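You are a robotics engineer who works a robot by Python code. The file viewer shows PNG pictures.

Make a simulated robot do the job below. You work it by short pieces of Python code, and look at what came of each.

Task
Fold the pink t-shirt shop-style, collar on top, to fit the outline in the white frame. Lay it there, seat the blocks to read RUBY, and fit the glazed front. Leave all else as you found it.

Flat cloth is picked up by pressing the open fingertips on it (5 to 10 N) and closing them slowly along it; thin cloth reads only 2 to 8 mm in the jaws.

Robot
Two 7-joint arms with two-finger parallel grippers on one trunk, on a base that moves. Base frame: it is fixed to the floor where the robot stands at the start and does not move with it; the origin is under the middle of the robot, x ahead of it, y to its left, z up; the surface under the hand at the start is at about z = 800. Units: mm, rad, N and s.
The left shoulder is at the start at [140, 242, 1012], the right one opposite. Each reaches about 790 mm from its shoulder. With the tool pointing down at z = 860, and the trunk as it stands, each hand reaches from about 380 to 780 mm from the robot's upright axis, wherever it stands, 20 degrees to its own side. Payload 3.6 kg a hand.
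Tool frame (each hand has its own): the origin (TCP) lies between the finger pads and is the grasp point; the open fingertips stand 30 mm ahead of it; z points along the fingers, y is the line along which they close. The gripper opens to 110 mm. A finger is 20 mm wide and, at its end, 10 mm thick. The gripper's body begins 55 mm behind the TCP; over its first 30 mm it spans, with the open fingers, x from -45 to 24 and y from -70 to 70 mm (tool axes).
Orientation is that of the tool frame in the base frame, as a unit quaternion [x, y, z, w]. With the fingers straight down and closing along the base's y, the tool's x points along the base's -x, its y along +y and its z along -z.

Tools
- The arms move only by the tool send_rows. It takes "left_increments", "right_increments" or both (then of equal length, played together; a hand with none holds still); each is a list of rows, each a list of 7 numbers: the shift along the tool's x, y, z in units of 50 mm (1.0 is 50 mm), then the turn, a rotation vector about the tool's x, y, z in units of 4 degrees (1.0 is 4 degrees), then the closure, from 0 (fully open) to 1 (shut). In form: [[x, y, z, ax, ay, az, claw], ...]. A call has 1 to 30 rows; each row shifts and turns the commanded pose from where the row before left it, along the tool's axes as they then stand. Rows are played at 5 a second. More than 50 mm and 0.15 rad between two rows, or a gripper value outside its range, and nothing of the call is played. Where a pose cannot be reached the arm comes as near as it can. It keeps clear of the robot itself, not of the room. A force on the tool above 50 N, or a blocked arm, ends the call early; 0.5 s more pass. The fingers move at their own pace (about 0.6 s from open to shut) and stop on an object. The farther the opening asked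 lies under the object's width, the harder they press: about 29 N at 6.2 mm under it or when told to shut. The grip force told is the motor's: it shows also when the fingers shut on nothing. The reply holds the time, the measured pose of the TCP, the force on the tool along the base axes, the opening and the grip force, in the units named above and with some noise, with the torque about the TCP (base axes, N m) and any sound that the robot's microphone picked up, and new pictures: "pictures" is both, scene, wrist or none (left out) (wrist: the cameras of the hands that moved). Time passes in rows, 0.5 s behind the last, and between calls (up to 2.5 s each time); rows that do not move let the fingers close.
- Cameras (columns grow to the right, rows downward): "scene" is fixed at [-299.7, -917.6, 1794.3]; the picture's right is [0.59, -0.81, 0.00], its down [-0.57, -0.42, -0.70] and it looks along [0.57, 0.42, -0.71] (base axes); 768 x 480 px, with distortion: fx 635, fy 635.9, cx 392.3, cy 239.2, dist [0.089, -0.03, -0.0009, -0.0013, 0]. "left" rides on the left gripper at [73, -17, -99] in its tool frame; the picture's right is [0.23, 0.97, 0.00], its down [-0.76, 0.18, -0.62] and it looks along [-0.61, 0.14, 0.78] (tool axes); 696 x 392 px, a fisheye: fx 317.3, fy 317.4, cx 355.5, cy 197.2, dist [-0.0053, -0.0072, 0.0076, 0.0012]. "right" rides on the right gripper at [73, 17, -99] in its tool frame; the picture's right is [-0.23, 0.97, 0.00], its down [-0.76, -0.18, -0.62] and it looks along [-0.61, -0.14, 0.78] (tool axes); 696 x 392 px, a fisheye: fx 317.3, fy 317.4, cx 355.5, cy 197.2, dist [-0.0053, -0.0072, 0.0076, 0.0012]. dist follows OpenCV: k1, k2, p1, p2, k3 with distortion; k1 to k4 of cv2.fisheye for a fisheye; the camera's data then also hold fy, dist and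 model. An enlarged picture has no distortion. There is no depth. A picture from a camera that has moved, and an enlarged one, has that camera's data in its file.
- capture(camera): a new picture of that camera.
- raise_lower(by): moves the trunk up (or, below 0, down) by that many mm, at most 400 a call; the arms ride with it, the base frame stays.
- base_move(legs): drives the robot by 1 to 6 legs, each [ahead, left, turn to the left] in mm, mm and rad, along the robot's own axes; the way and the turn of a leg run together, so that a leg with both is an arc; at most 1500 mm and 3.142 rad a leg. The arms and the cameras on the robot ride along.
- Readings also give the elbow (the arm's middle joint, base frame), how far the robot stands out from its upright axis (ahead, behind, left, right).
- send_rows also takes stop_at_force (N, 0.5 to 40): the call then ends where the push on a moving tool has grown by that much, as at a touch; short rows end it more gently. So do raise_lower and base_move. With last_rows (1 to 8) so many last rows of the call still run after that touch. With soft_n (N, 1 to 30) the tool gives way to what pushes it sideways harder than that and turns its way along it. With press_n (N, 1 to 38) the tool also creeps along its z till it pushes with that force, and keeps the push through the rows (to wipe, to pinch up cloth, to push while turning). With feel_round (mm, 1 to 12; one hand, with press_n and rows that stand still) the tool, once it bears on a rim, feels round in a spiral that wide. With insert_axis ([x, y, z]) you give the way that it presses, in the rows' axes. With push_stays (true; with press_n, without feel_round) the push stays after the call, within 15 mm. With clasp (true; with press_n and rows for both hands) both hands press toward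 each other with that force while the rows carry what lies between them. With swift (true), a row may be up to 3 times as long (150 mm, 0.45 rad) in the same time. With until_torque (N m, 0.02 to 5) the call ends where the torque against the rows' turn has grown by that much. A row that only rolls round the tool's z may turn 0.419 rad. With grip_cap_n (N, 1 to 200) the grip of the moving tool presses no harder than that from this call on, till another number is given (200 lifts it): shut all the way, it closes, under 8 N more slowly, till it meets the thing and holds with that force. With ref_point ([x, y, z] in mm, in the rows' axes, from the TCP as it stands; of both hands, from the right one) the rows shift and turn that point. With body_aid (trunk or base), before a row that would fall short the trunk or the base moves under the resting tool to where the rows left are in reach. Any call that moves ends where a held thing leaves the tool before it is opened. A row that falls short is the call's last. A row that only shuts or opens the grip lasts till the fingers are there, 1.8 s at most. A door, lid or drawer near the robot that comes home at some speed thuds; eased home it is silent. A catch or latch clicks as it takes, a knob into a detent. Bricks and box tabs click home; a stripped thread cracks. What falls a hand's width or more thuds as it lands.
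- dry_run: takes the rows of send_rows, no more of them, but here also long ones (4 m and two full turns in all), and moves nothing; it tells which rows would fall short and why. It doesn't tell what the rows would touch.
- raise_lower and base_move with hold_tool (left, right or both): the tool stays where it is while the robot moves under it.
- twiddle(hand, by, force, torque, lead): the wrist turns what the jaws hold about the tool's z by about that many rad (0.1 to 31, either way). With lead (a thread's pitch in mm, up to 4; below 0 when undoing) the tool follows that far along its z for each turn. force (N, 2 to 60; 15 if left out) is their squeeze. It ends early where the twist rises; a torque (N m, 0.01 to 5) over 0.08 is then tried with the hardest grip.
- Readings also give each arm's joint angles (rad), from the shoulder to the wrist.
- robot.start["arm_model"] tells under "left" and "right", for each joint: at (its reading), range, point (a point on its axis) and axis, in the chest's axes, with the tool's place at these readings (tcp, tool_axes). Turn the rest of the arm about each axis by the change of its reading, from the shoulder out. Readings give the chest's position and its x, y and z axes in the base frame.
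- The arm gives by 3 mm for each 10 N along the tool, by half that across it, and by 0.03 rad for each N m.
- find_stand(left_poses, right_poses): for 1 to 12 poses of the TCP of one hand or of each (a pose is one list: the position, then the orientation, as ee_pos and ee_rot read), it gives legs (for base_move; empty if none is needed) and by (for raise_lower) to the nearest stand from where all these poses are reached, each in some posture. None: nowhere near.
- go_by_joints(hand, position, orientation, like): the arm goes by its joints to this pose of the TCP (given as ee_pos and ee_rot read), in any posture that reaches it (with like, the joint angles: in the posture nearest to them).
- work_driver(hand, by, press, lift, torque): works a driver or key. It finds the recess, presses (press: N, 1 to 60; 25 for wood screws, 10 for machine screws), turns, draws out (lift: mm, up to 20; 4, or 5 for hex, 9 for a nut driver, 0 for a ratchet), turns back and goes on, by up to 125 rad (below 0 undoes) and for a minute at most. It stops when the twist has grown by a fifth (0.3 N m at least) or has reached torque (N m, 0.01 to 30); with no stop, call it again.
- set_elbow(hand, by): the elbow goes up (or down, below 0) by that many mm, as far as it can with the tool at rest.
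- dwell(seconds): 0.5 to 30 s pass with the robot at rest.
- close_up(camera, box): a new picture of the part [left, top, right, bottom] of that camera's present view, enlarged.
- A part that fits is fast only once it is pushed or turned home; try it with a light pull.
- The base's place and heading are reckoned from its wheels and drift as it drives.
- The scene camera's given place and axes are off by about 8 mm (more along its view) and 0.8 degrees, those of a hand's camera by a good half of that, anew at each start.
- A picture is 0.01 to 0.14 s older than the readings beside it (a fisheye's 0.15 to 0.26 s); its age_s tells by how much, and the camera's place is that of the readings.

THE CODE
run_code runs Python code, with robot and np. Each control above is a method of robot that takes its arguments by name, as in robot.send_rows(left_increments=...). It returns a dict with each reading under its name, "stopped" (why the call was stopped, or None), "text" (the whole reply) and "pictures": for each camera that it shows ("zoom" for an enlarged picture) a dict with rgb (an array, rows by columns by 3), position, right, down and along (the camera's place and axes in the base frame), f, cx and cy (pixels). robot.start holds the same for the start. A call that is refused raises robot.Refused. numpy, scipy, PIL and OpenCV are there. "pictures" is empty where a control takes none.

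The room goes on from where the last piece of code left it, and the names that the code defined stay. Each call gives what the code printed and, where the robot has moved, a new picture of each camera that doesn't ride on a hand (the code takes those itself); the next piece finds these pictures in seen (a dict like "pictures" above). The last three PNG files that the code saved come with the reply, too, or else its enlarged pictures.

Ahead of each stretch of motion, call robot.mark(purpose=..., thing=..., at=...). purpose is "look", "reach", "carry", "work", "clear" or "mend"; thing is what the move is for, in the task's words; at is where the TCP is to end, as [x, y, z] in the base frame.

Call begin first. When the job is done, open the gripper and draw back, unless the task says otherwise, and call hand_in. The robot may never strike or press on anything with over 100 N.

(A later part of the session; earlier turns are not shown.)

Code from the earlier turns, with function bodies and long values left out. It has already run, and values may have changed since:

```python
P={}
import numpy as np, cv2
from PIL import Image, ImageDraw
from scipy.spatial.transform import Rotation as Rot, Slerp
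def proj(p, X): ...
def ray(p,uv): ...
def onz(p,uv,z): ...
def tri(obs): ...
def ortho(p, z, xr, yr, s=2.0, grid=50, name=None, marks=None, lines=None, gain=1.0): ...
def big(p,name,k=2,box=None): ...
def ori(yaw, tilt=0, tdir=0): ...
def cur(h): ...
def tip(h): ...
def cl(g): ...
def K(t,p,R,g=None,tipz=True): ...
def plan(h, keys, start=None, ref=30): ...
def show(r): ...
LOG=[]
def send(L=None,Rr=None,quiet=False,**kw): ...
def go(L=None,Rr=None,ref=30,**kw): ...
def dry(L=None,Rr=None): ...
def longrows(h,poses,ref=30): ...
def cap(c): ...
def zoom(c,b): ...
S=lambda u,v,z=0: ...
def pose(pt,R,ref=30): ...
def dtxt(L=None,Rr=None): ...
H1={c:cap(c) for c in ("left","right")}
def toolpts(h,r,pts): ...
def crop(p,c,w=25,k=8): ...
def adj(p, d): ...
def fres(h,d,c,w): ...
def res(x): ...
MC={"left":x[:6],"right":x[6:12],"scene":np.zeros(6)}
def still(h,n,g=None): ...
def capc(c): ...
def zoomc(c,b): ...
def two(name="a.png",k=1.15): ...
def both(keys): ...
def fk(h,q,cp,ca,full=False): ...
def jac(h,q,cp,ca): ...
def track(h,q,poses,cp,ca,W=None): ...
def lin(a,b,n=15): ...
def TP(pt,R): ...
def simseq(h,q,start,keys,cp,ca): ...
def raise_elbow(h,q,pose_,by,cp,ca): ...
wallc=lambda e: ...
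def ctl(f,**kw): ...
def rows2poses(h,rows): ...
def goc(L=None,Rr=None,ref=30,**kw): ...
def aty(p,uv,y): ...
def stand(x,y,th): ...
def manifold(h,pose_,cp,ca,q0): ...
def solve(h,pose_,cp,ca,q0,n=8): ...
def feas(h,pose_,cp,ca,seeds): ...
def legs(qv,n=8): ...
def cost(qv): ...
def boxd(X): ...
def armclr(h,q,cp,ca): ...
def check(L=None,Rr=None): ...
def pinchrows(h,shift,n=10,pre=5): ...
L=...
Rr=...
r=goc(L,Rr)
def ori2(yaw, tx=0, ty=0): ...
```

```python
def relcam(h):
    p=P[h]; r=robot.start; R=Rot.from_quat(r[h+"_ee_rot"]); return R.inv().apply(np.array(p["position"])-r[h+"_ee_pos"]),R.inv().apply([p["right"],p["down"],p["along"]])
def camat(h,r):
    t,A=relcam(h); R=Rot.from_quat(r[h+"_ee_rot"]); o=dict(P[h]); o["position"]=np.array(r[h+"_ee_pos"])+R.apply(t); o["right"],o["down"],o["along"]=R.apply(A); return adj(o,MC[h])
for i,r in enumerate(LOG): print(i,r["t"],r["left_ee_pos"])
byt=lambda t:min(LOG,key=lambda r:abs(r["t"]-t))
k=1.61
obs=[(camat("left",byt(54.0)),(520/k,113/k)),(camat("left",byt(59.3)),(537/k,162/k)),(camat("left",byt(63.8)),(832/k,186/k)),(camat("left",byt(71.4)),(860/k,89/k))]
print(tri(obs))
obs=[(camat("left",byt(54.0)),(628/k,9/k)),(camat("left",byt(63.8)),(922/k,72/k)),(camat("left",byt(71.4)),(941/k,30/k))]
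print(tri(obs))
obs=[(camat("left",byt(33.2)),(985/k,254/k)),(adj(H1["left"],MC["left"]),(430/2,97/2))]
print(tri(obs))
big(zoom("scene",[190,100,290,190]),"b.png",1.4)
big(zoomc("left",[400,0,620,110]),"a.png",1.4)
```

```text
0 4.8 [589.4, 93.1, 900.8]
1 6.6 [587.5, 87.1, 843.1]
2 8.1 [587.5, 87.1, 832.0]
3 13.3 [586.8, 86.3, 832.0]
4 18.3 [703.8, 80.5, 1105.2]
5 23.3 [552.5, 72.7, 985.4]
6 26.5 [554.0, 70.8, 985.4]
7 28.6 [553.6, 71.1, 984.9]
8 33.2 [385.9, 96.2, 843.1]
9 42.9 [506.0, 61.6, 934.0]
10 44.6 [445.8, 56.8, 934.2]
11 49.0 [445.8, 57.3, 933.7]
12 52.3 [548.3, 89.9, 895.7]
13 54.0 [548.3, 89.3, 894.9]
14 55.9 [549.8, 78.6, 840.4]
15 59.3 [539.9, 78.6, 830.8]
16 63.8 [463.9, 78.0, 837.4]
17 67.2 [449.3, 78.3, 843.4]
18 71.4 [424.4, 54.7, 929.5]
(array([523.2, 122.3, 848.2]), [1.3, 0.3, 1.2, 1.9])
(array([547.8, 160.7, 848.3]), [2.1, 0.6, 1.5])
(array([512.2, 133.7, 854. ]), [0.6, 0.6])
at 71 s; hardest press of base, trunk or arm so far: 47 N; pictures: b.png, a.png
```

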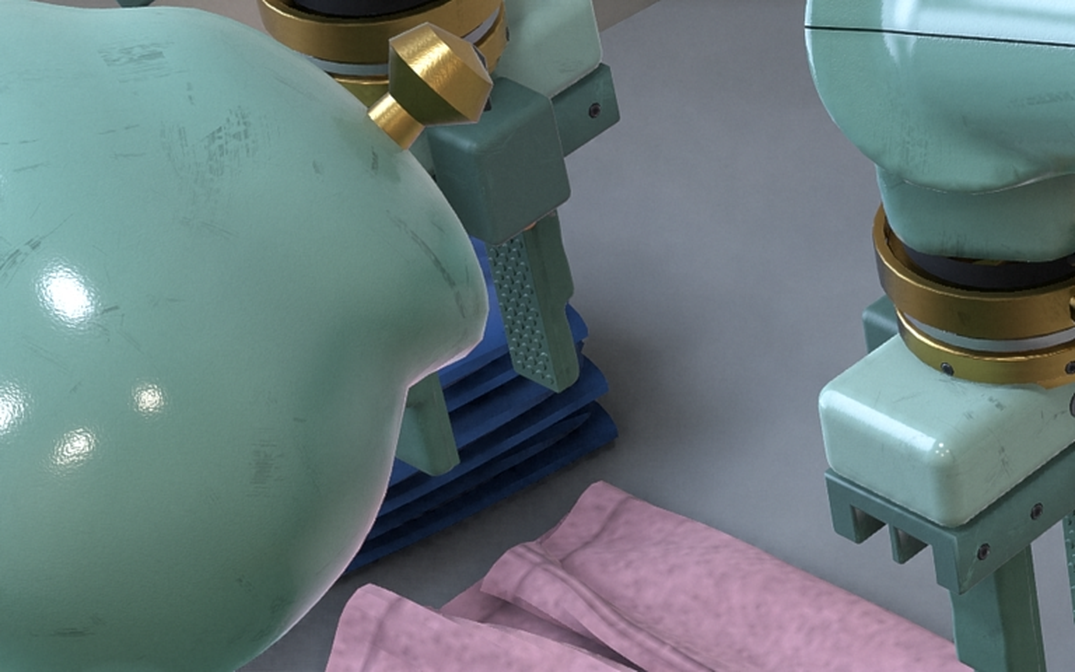

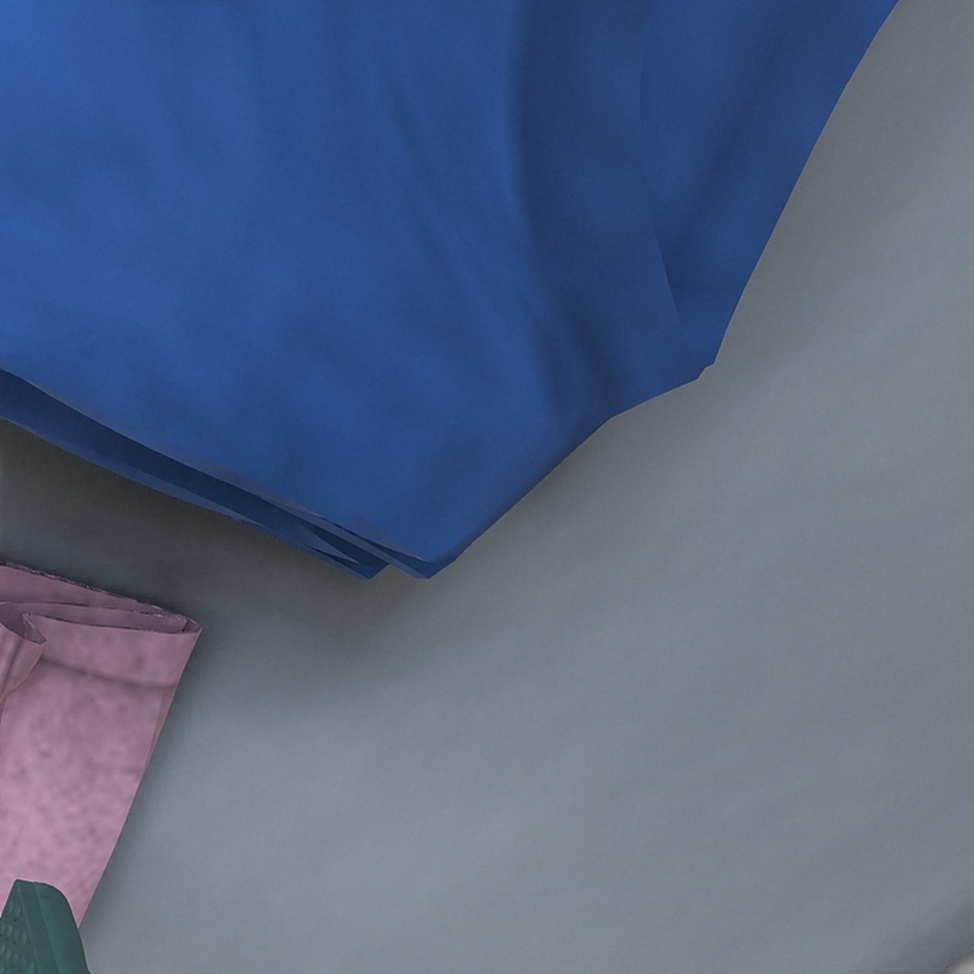

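```python
robot.mark(purpose="reach",thing="pink t-shirt",at=[476,74,885])
L=[(10,[378,66,885],ori2(-30,7),36),(20,[389,76,852],ori2(0,10),34)]
Rr=[(10,[480,-45,900],ori2(150,0,2),34),(20,[476,76,855],ori2(180,0,3),34)]
r=goc(L,Rr)
if r:
    print(r["left_elbow"],wallc(r["left_elbow"]),r["right_elbow"])
    pl,pr=two()
    a=ortho(pl,808,(330,560),(-60,140),3.2,grid=20); b=ortho(pr,808,(330,560),(-60,140),3.2,grid=20)
    Image.fromarray(np.hstack([a,b])).save("c.png")
```

```text
every row is in reach
  left wall 113 box 332 elbow zmin 1163 end [ 163.6  244.5 1211.5] q [2.78, 0.55, -2.42, 2.15, 2.21, -1.04, 1.21] err 0
  right wall 561 box 84 elbow zmin 1054 end [ 391.  -211.5 1053.8] q [2.05, -0.33, -1.58, 0.75, 2.33, -1.92, -1.15] err 0
left tip [389.3  77.5 852.1] rv [ -0.1 -10.1  -0.3] F [0.0, 0.3, 0.4] gap 33.9 gf 0.0 q [2.58, 0.702, -2.162, 2.152, 2.152, -1.316, 1.368]
right tip [475.9  76.8 854.8] rv [   0.2    4.3 -179.8] F [0.1, 0.1, 0.2] gap 33.1 gf 0.2 q [2.039, -0.337, -1.552, 0.744, 2.311, -1.946, -1.136]
t 75.9 stopped: None | ["left joints allow a turn about the tool's z of: [3.142, -1.92]", "right joints allow a turn about the tool's z of: [4.363, -1.92]", 'hardest press of base, trunk or arm so far: 47 N', 'stops so far: 1'] [70.1, -188.5, 1020.8] [-44.6, -221.0, 0.291]
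[167.0, 283.0, 1158.9] 88.60000000000002 [390.0, -210.0, 1050.8]
at 76 s; hardest press of base, trunk or arm so far: 47 N; pictures: scene, a.png, c.png
```

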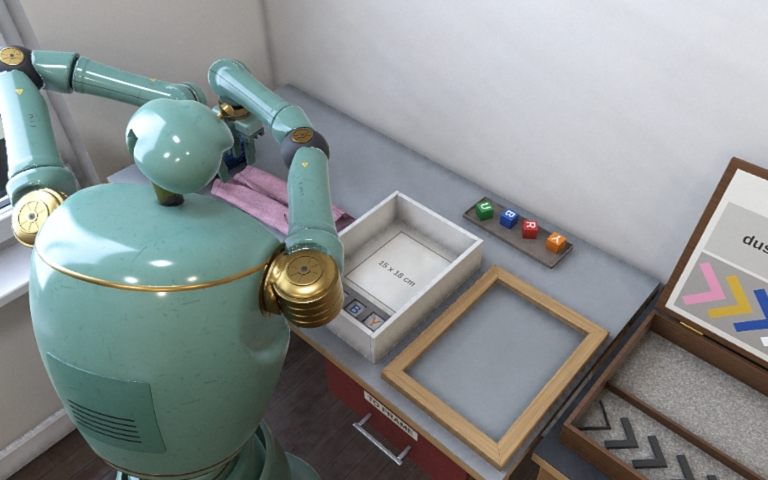

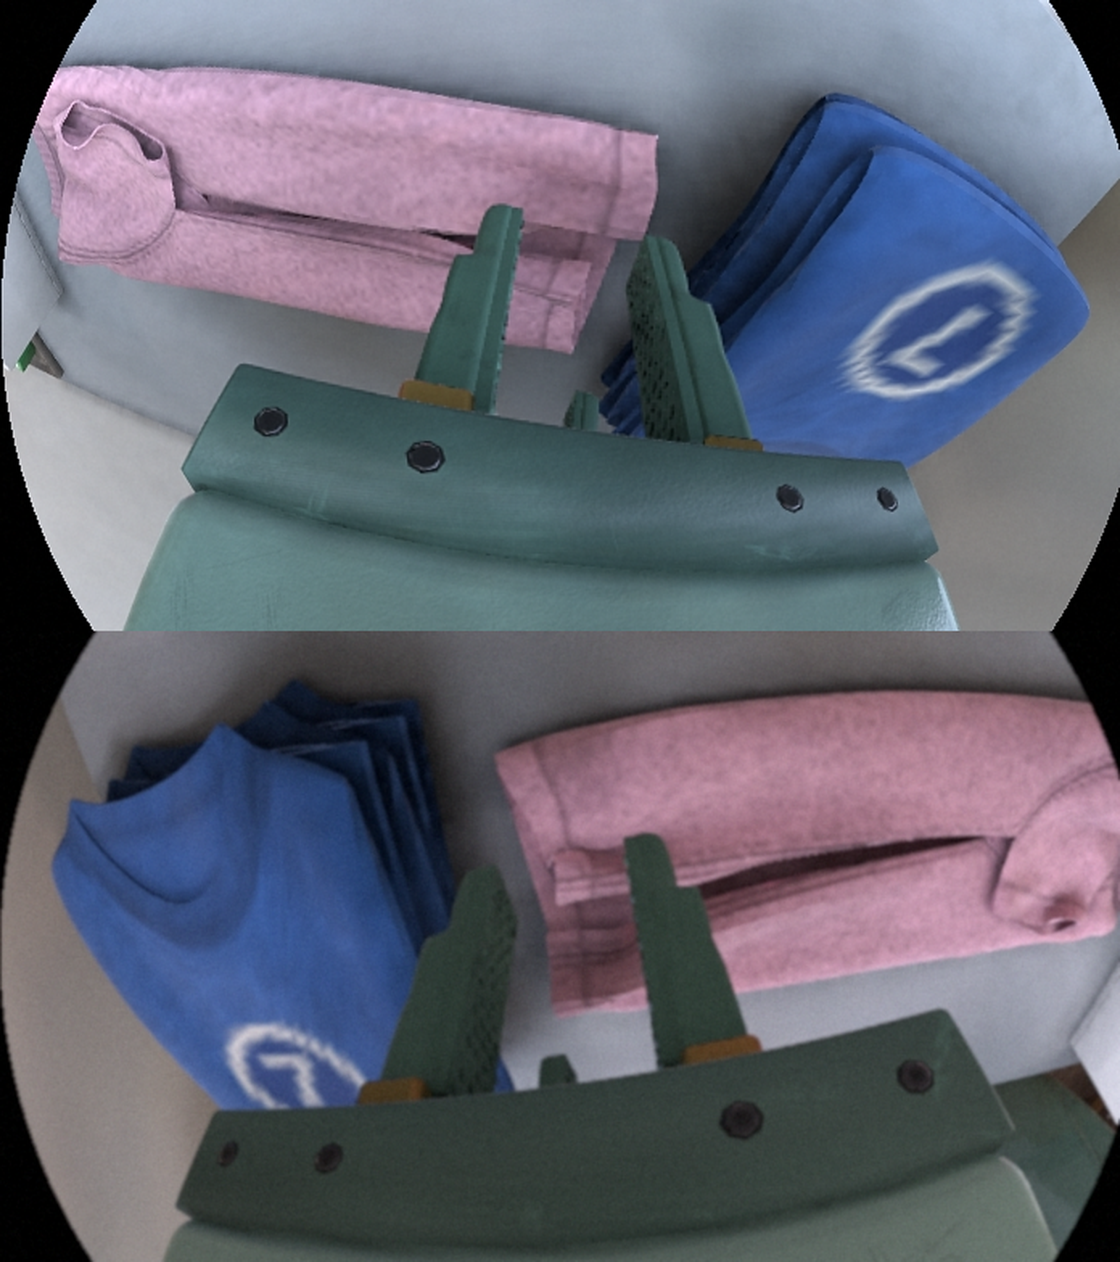

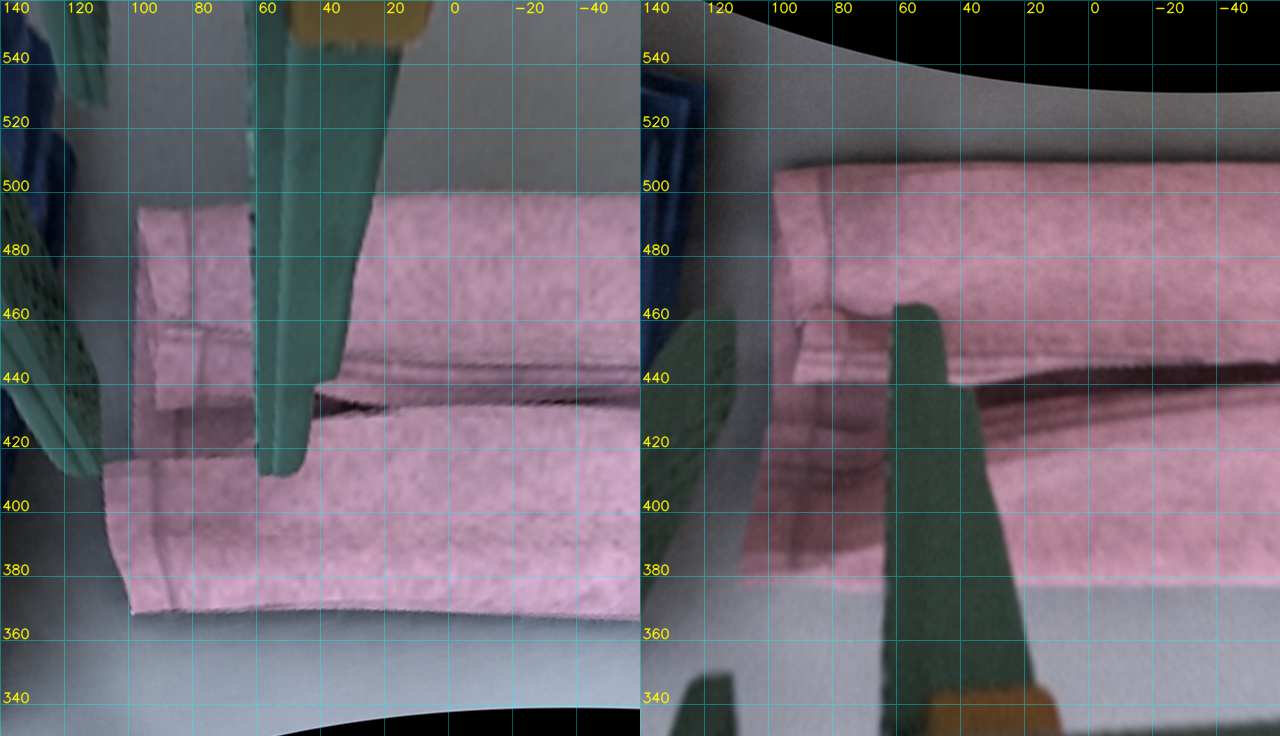

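```python
robot.mark(purpose="reach",thing="pink t-shirt",at=[485,76,833])
L=[(6,[388,79,814],ori2(0,8),34)]
Rr=[(6,[485,77,814],ori2(180,2,3),34)]
print(dtxt(None,longrows("right",[([485,77,798],ori2(180,2,3))])))
r=goc(L,Rr)
if r and not r["stopped"]:
    robot.mark(purpose="work",thing="pink t-shirt",at=[485,65,833])
    r=send(pinchrows("left",[0,-11,0],8,7),pinchrows("right",[0,-11,0],8,7),press_n=7)
    pl,pr=two()
    A=zoomc("left",[300,80,440,200]); B=zoomc("right",[270,80,420,200])
    Image.fromarray(np.hstack([A["rgb"],B["rgb"]])).save("b.png")
```

```text
every row is in reach
every row is in reach
  left wall 87 box 319 elbow zmin 1141 end [ 183.5  283.  1141.3] q [2.49, 0.68, -2.19, 2.14, 2.07, -1.27, 1.38] err 0
  right wall 559 box 78 elbow zmin 1029 end [ 394.4 -211.8 1029.5] q [1.96, -0.32, -1.6, 0.77, 2.19, -1.84, -1.18] err 0
left tip [387.7  78.  813.4] rv [-0.3 -8.1  0.2] F [-0.1, 0.2, 0.0] gap 33.9 gf 0.0 q [2.489, 0.686, -2.192, 2.145, 2.063, -1.267, 1.388]
right tip [485.7  76.5 814. ] rv [ -3.6  -4.7 179.8] F [-0.2, 0.1, 0.0] gap 33.1 gf 0.0 q [1.962, -0.319, -1.587, 0.782, 2.182, -1.847, -1.164]
t 77.7 stopped: None | ["left joints allow a turn about the tool's z of: [3.142, -1.745]", "right joints allow a turn about the tool's z of: [4.363, -1.92]", 'hardest press of base, trunk or arm so far: 47 N', 'stops so far: 1'] [70.3, -188.8, 1020.8] [-44.6, -221.0, 0.291]
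left tip [389.9  67.4 803.2] rv [ 0.3 -7.9  0.1] F [-0.1, 2.1, 6.4] gap 3.5 gf 17.8 q [2.459, 0.637, -2.19, 2.135, 2.033, -1.251, 1.424]
right tip [485.5  66.6 804.8] rv [ -3.6  -5.  179.7] F [-0.8, 1.7, 6.7] gap 3.8 gf 10.4 q [1.943, -0.265, -1.592, 0.873, 2.155, -1.824, -1.138]
t 81.3 stopped: None | ["left joints allow a turn about the tool's z of: [3.142, -1.745]", "right joints allow a turn about the tool's z of: [4.363, -1.92]", 'hardest press of base, trunk or arm so far: 47 N', 'stops so far: 1'] [69.6, -189.0, 1020.8] [-44.6, -221.0, 0.291]
at 81 s; hardest press of base, trunk or arm so far: 47 N; pictures: scene, a.png, b.png
```

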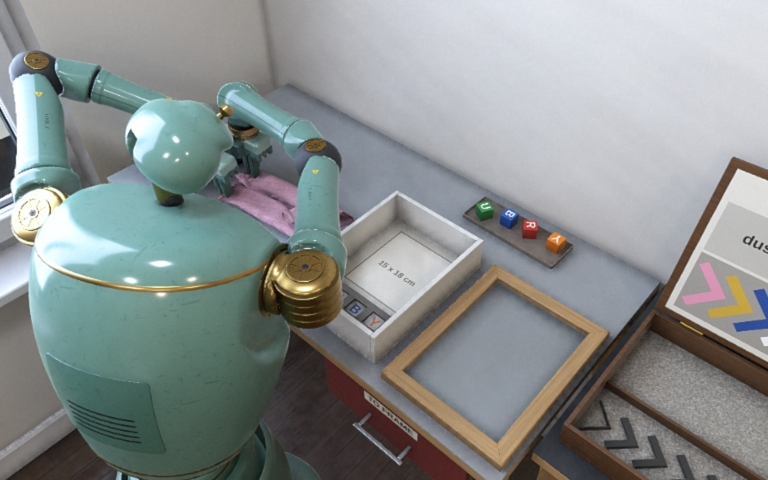

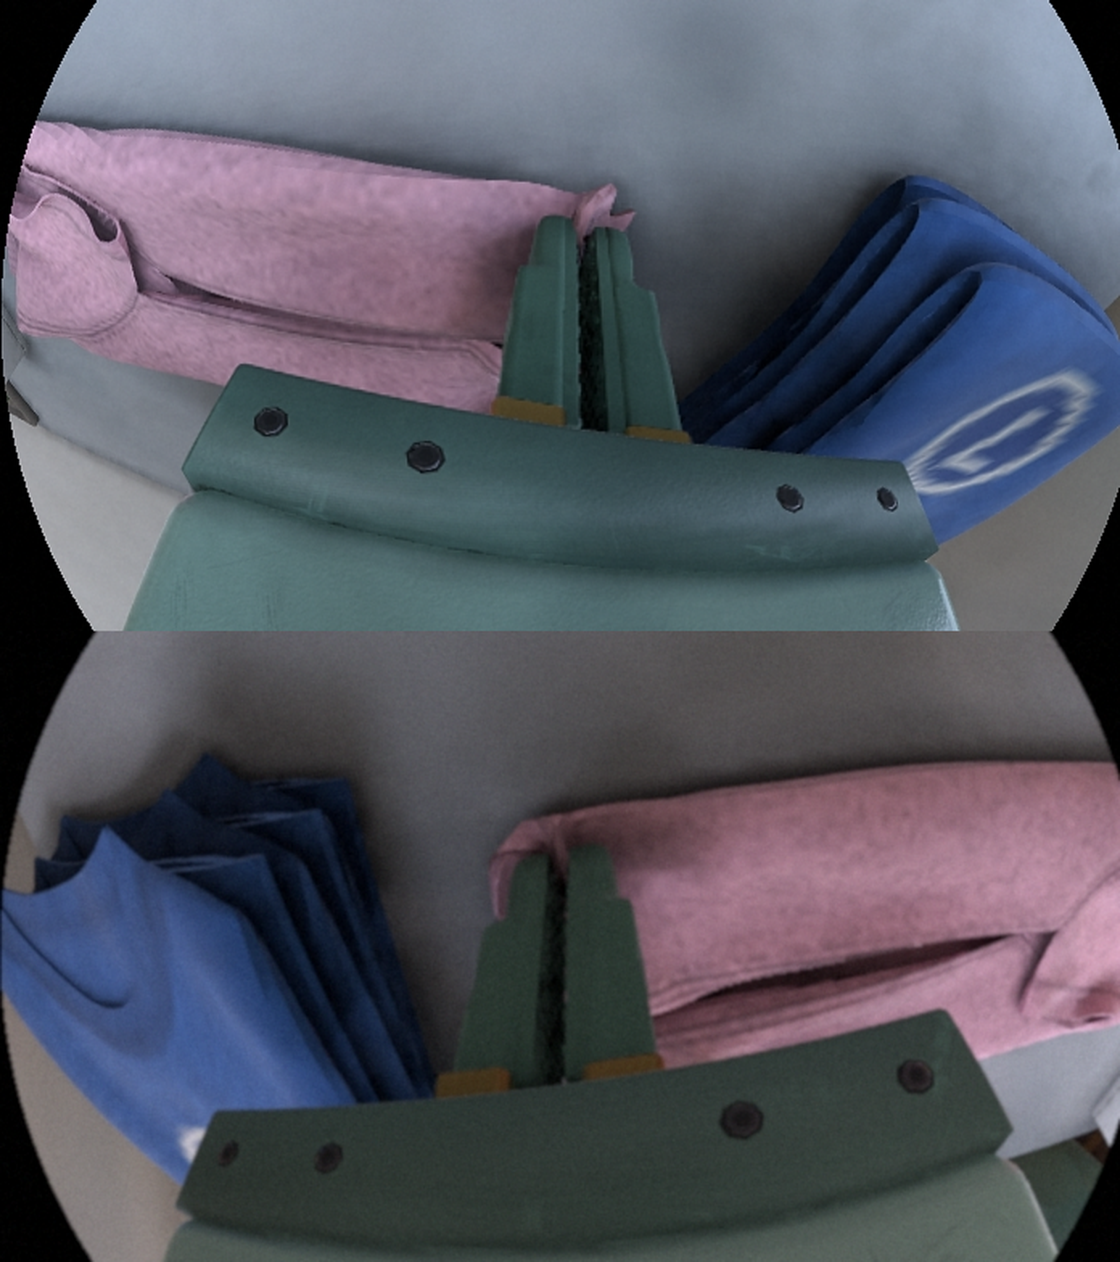

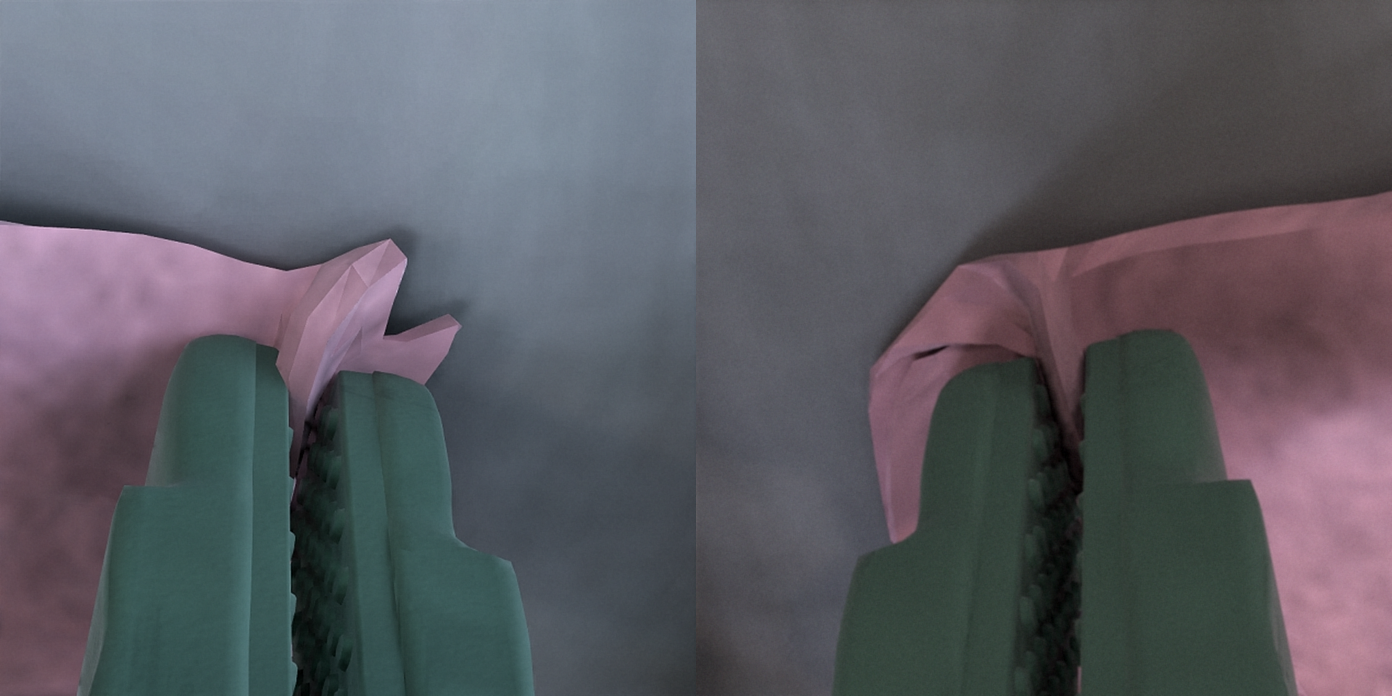

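```python
robot.mark(purpose="work",thing="pink t-shirt",at=[487,-60,945])
L=[(5,[389,48,850],ori2(0,8),0),(14,[388,-60,915],ori2(0,8,4),0)]
Rr=[(5,[486,48,850],ori2(180,1,3),0),(14,[487,-60,915],ori2(180,0,4),0)]
r=goc(L,Rr)
if r:
    pl,pr=two()
    big(zoom("scene",[195,100,395,270]),"b.png",1.6)
```

```text
every row is in reach
  left wall 95 box 257 elbow zmin 1140 end [ 219.2  161.1 1226.7] q [2.7, 0.25, -1.99, 1.98, 2.49, -1.4, 1.58] err 0
  right wall 575 box 77 elbow zmin 1025 end [ 454.  -359.9 1092.8] q [2.16, 0.19, -1.53, 1.44, 2.46, -1.99, -0.93] err 0
left tip [388.  -59.7 912.7] rv [ 3.4 -8.  -0.1] F [-0.3, -0.1, -0.1] gap 3.5 gf 18.0 q [2.663, 0.274, -1.948, 1.986, 2.466, -1.436, 1.627]
right tip [488.3 -60.5 912.1] rv [  -0.5    6.3 -179.7] F [0.2, 0.2, 0.0] gap 3.5 gf 10.1 q [2.145, 0.197, -1.51, 1.445, 2.454, -2.0, -0.923]
t 84.6 stopped: None | ["left joints allow a turn about the tool's z of: [3.142, -1.745]", "right joints allow a turn about the tool's z of: [4.363, -2.618]", 'hardest press of base, trunk or arm so far: 47 N', 'stops so far: 1'] [70.8, -189.1, 1020.1] [-44.6, -221.0, 0.291]
at 85 s; hardest press of base, trunk or arm so far: 47 N; pictures: scene, a.png, b.png
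```

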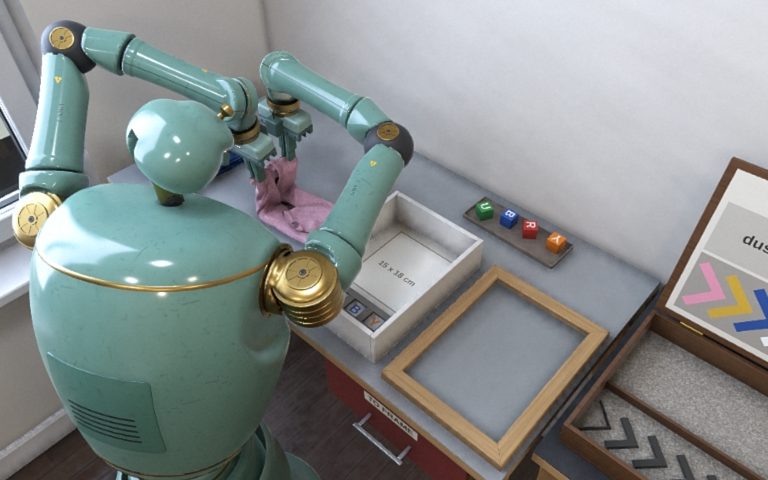

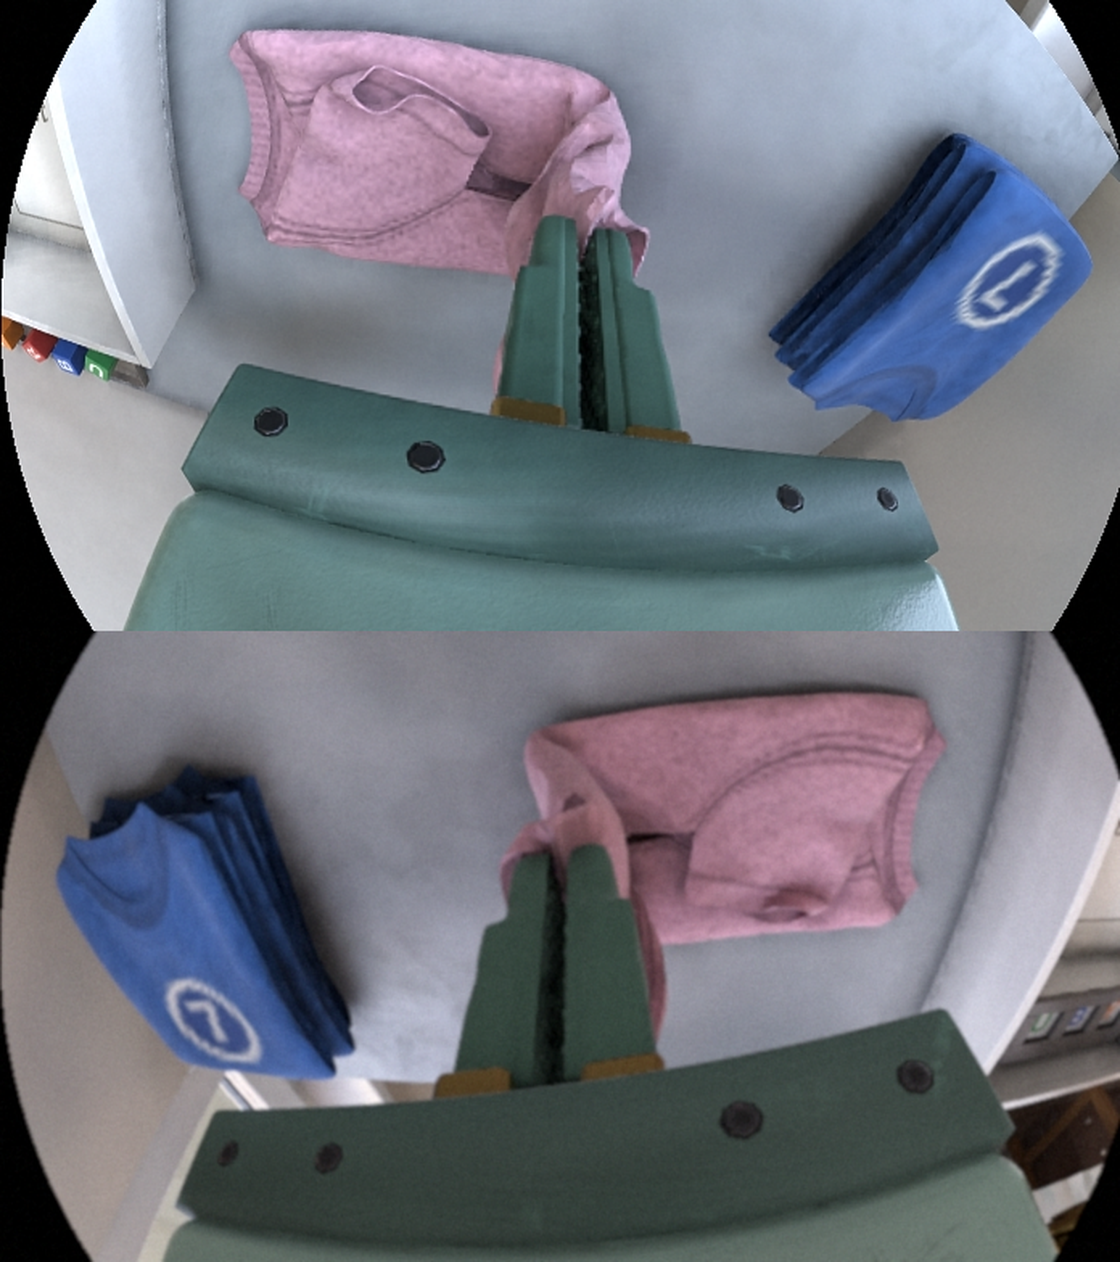

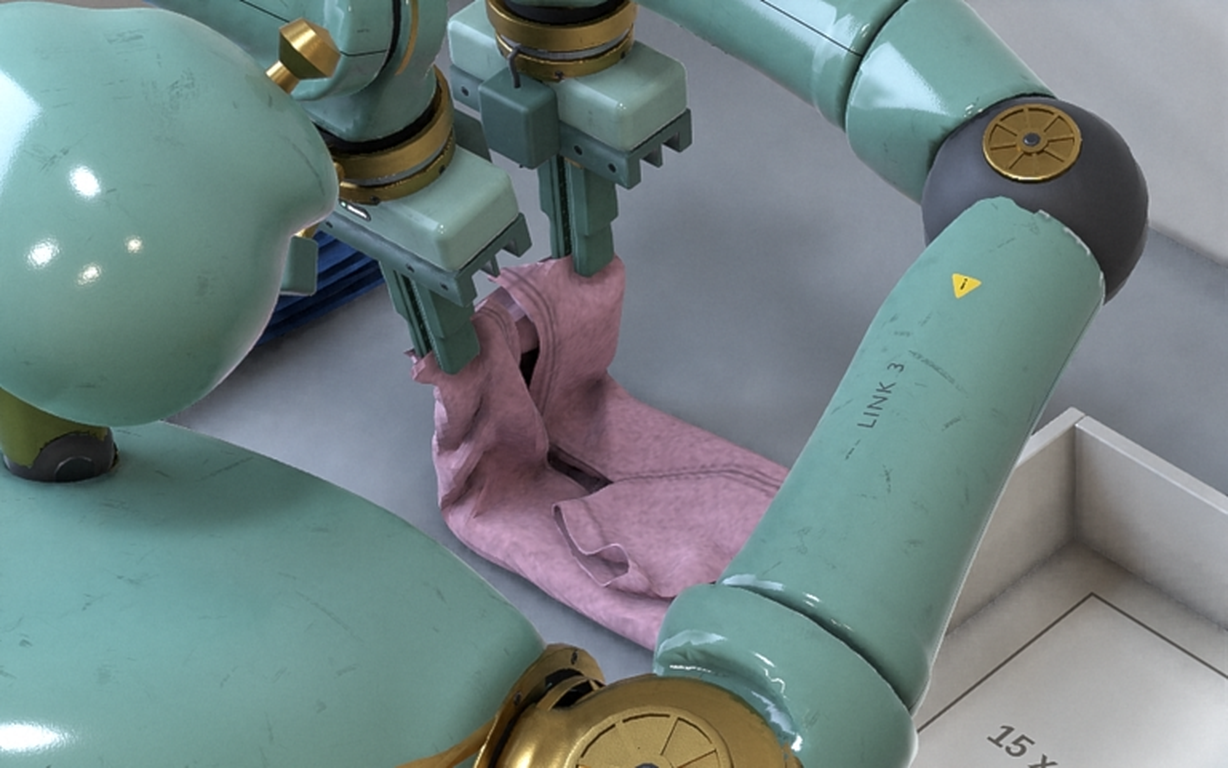

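```python
a=ortho(pl,806,(340,600),(-320,-20),2.4,grid=20); b=ortho(pr,806,(340,600),(-320,-20),2.4,grid=20)
Image.fromarray(np.hstack([a,b])).save("c.png")
k=1.61
print("L collar",onz(pl,(231/k,52/k),804),onz(pl,(240/k,193/k),804),"wall foot",onz(pl,(163/k,30/k),800),onz(pl,(196/k,285/k),800),"rim",onz(pl,(148/k,367/k),882),onz(pl,(62/k,125/k),882))
print("R collar",onz(pr,(945/k,(742-631)/k),804),onz(pr,(917/k,(888-631)/k),804),"wall foot",onz(pr,(1022/k,(680-631)/k),800),onz(pr,(925/k,(1005-631)/k),800))
```

```text
L collar [ 378.7 -232.7  804. ] [ 466.2 -239.6  804. ] wall foot [ 366.2 -279.8  800. ] [ 556.8 -303.4  800. ] rim [ 548.1 -298.2  882. ] [ 377.9 -280.1  882. ]
R collar [ 479.8 -247.2  804. ] [ 390.2 -240.   804. ] wall foot [ 514.1 -303.1  800. ] [ 279.1 -275.   800. ]
at 85 s; hardest press of base, trunk or arm so far: 47 N; pictures: c.png
```

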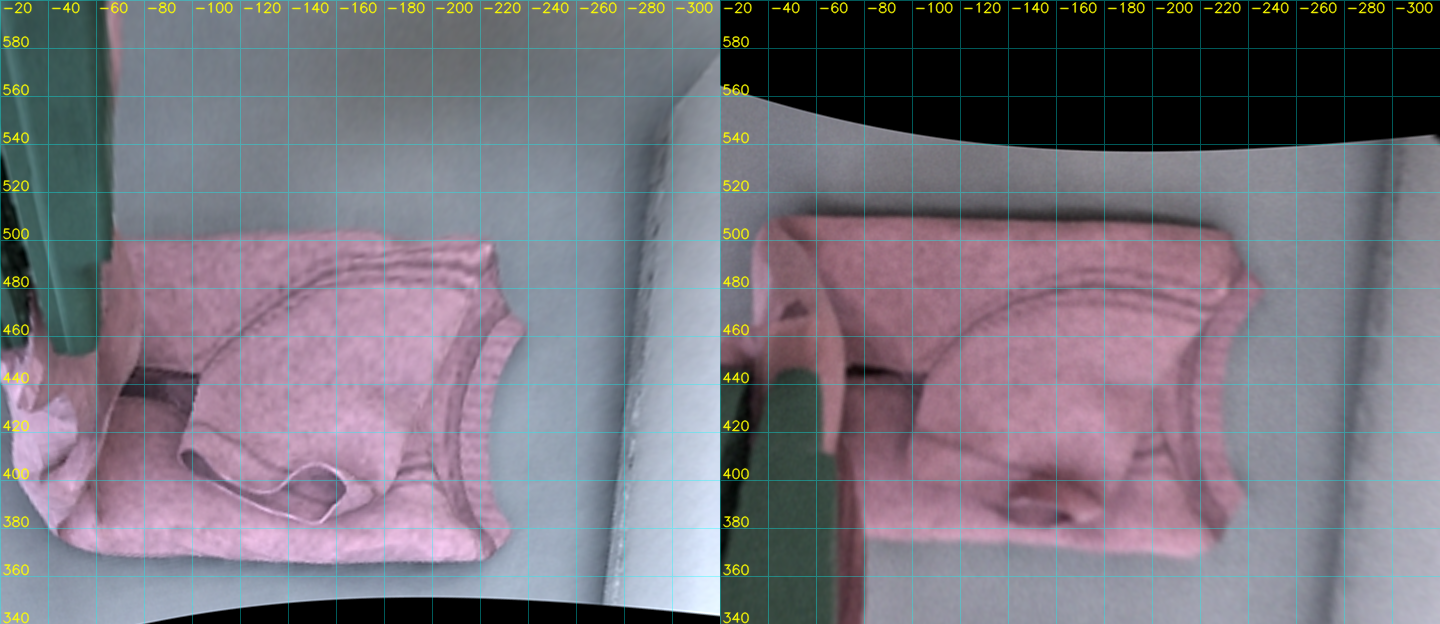

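```python
robot.mark(purpose="work",thing="pink t-shirt",at=[487,-213,858])
L=[(6,[386,-128,908],ori2(0,8,7),0),(11,[385,-183,870],ori2(0,8,9),0),(16,[385,-207,830],ori2(0,8,9),0)]
Rr=[(6,[487,-131,908],ori2(180,0,7),0),(11,[487,-187,870],ori2(180,0,9),0),(16,[487,-212,830],ori2(180,0,9),0)]
r=goc(L,Rr)
if r:
    pl,pr=two()
    a=ortho(pl,812,(340,560),(-280,-20),2.8,grid=20); b=ortho(pr,812,(340,560),(-280,-20),2.8,grid=20)
    Image.fromarray(np.hstack([a,b])).save("c.png")
    big(zoom("scene",[215,110,415,280]),"b.png",1.6)
```

```text
every row is in reach
  left wall 199 box 107 elbow zmin 1183 end [ 279.     2.  1183.3] q [2.57, -0.3, -1.96, 1.68, 2.44, -1.35, 1.82] err 0
  right wall 707 box 64 elbow zmin 1015 end [ 448.  -531.4 1015.1] q [1.9, 0.76, -1.45, 2.01, 2.2, -1.84, -1.02] err 0
left tip [ 384.8 -206.8  829. ] rv [ 9.1 -7.8 -0.6] F [0.1, 0.2, 0.3] gap 3.5 gf 17.9 q [2.477, -0.269, -1.899, 1.684, 2.382, -1.463, 1.908]
right tip [ 487.4 -211.9  830.1] rv [ -0.4 -14.2 179.2] F [-0.3, 0.1, 0.2] gap 3.5 gf 10.6 q [1.922, 0.763, -1.471, 2.009, 2.196, -1.822, -1.028]
t 88.3 stopped: None | ["left joints allow a turn about the tool's z of: [5.76, -1.396]", "right joints allow a turn about the tool's z of: [4.712, -2.618]", 'hardest press of base, trunk or arm so far: 47 N', 'stops so far: 1'] [70.7, -189.1, 1020.6] [-44.6, -221.0, 0.291]
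at 88 s; hardest press of base, trunk or arm so far: 47 N; pictures: scene, a.png, c.png, b.png
```

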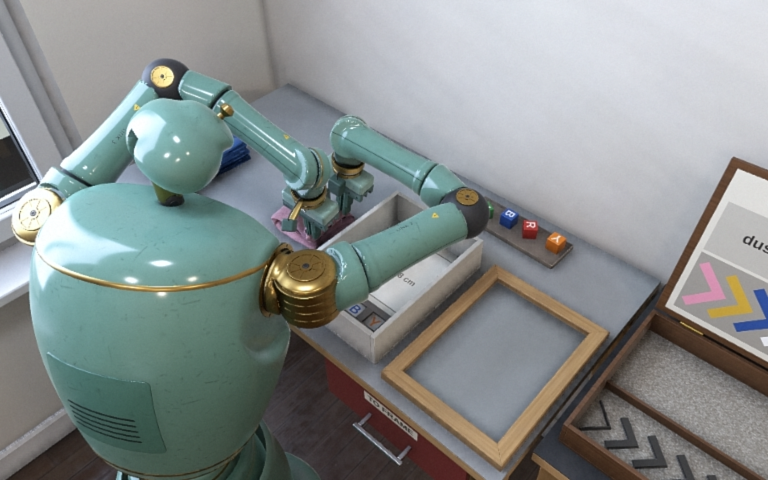

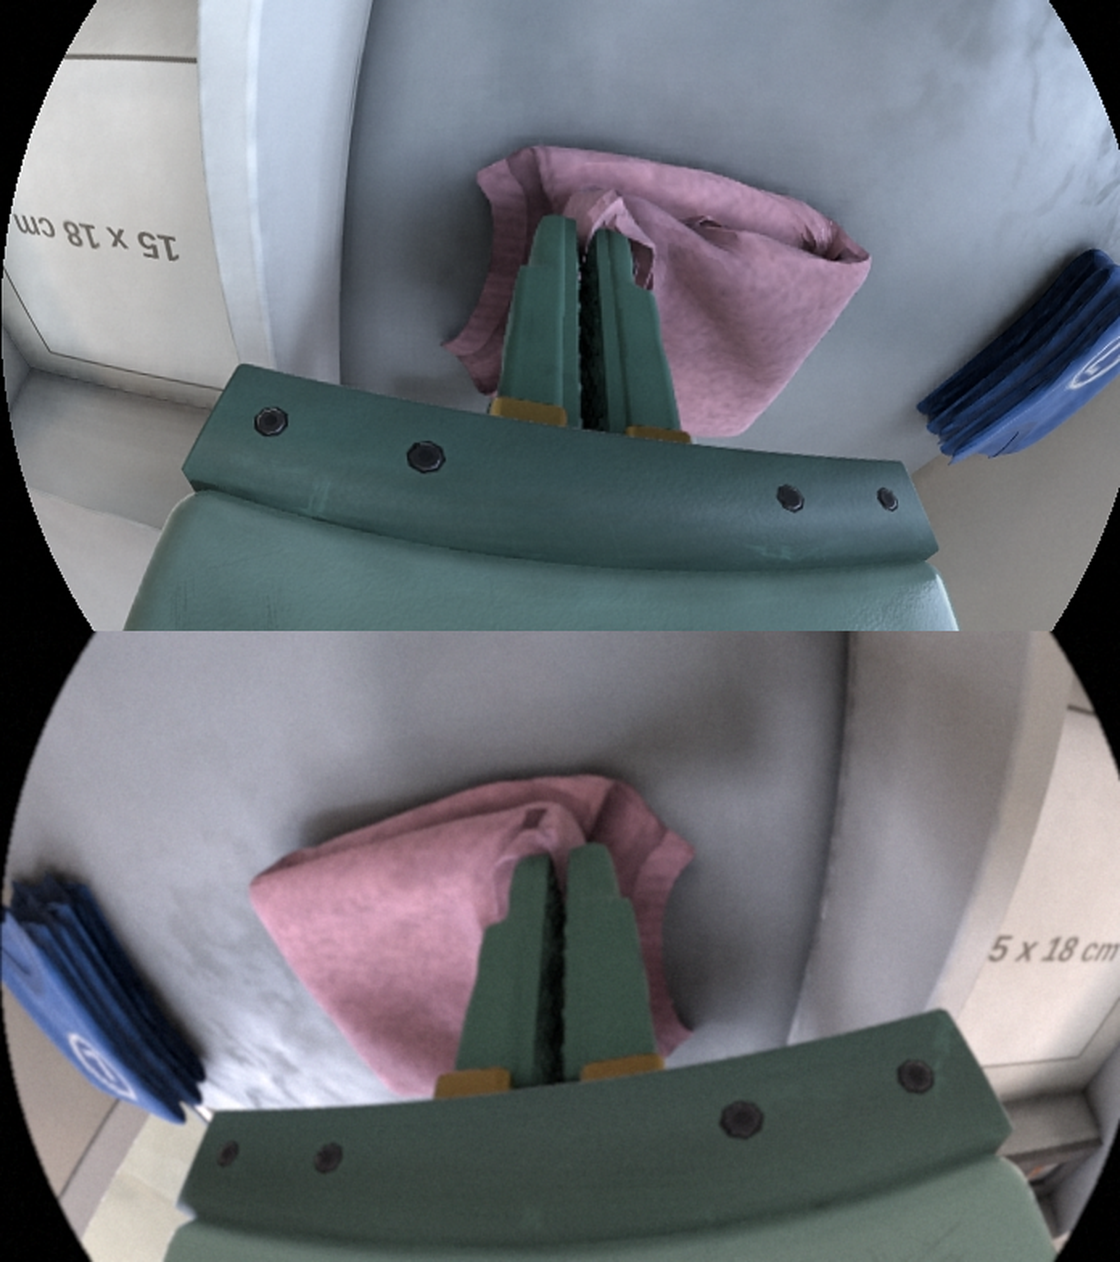

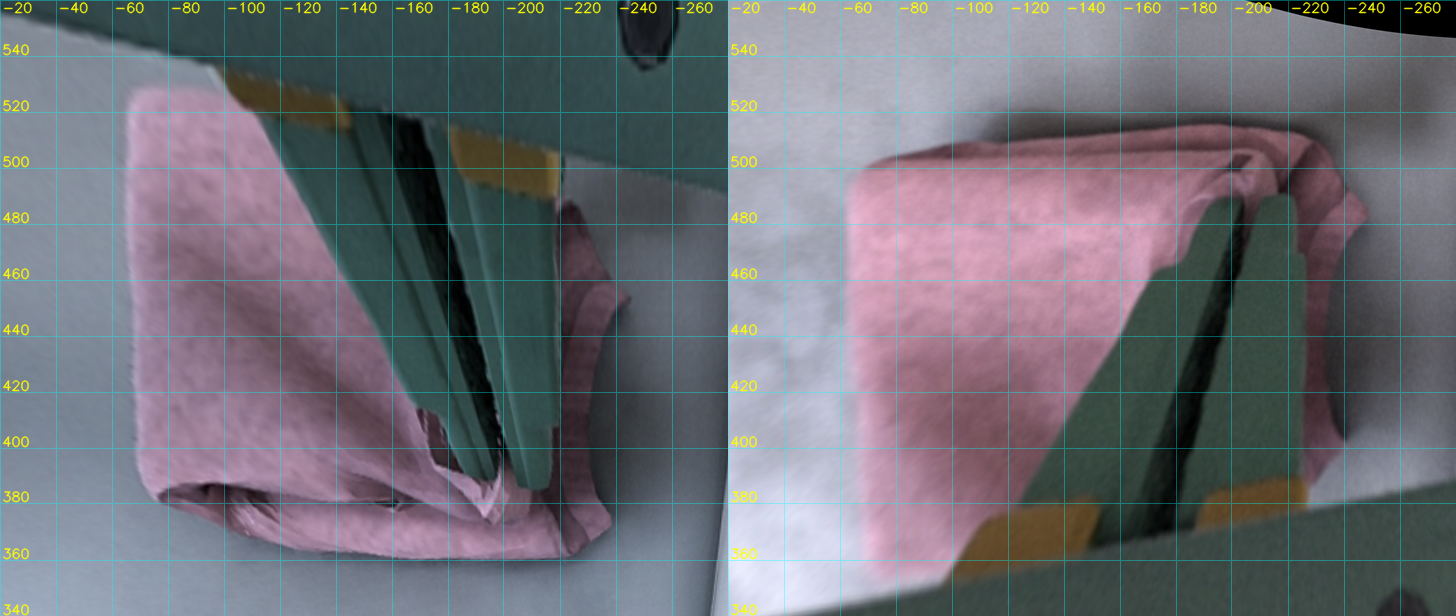

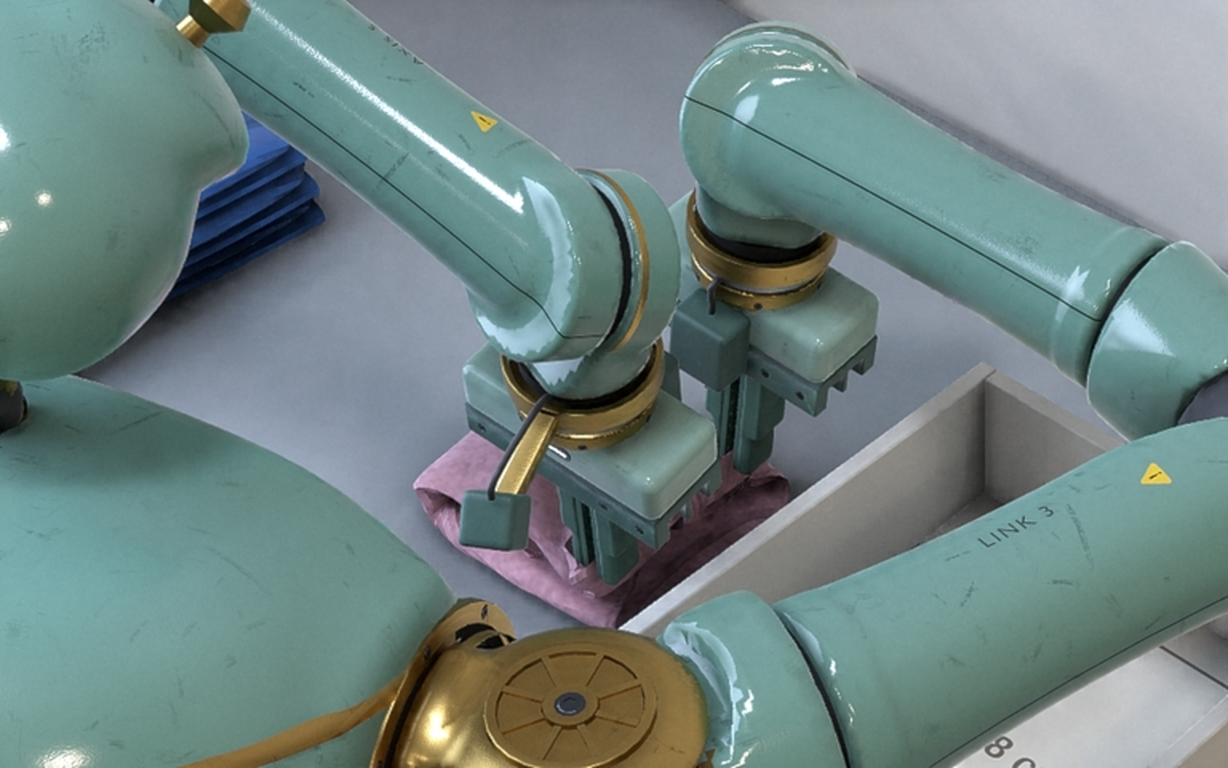

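```python
robot.mark(purpose="reach",thing="pink t-shirt",at=[487,-92,900])
L=[(3,[385,-210,830],ori2(0,8,7),14),(7,[385,-232,833],ori2(0,8,2),16),(11,[385,-222,868],ori2(0,8,0),22),(19,[390,-95,870],ori2(0,7,0),46)]
Rr=[(3,[487,-215,830],ori2(180,0,7),14),(7,[487,-237,833],ori2(180,0,2),16),(11,[487,-227,868],ori2(180,0,0),22),(19,[487,-95,870],ori2(180,0,0),46)]
r=goc(L,Rr)
if r:
    pl,pr=two()
    a=ortho(pl,818,(340,560),(-280,-20),2.8,grid=20); b=ortho(pr,818,(340,560),(-280,-20),2.8,grid=20)
    Image.fromarray(np.hstack([a,b])).save("c.png")
    big(zoom("scene",[250,160,380,270]),"b.png",1.6)
```

```text
every row is in reach
  left wall 198 box 106 elbow zmin 1157 end [ 264.5  164.3 1171.1] q [2.47, 0.22, -1.87, 1.98, 2.31, -1.43, 1.75] err 0
  right wall 725 box 69 elbow zmin 1020 end [ 463.4 -382.8 1070.2] q [2.09, 0.27, -1.57, 1.57, 2.4, -1.98, -0.9] err 0
left tip [390.5 -94.9 870.1] rv [ 0.1 -7.2  0.1] F [-0.2, -0.1, -0.1] gap 45.5 gf 0.1 q [2.473, 0.222, -1.871, 1.977, 2.311, -1.422, 1.758]
right tip [486.  -95.3 869.7] rv [  -0.2   -0.5 -179.9] F [-0.2, 0.2, -0.1] gap 46.4 gf 0.0 q [2.096, 0.271, -1.571, 1.569, 2.407, -1.988, -0.895]
t 92.7 stopped: None | ["left joints allow a turn about the tool's z of: [2.967, -1.92]", "right joints allow a turn about the tool's z of: [4.538, -2.618]", 'hardest press of base, trunk or arm so far: 47 N', 'stops so far: 1'] [70.7, -189.0, 1020.5] [-44.6, -221.0, 0.291]
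at 93 s; hardest press of base, trunk or arm so far: 47 N; pictures: scene, a.png, c.png, b.png
```

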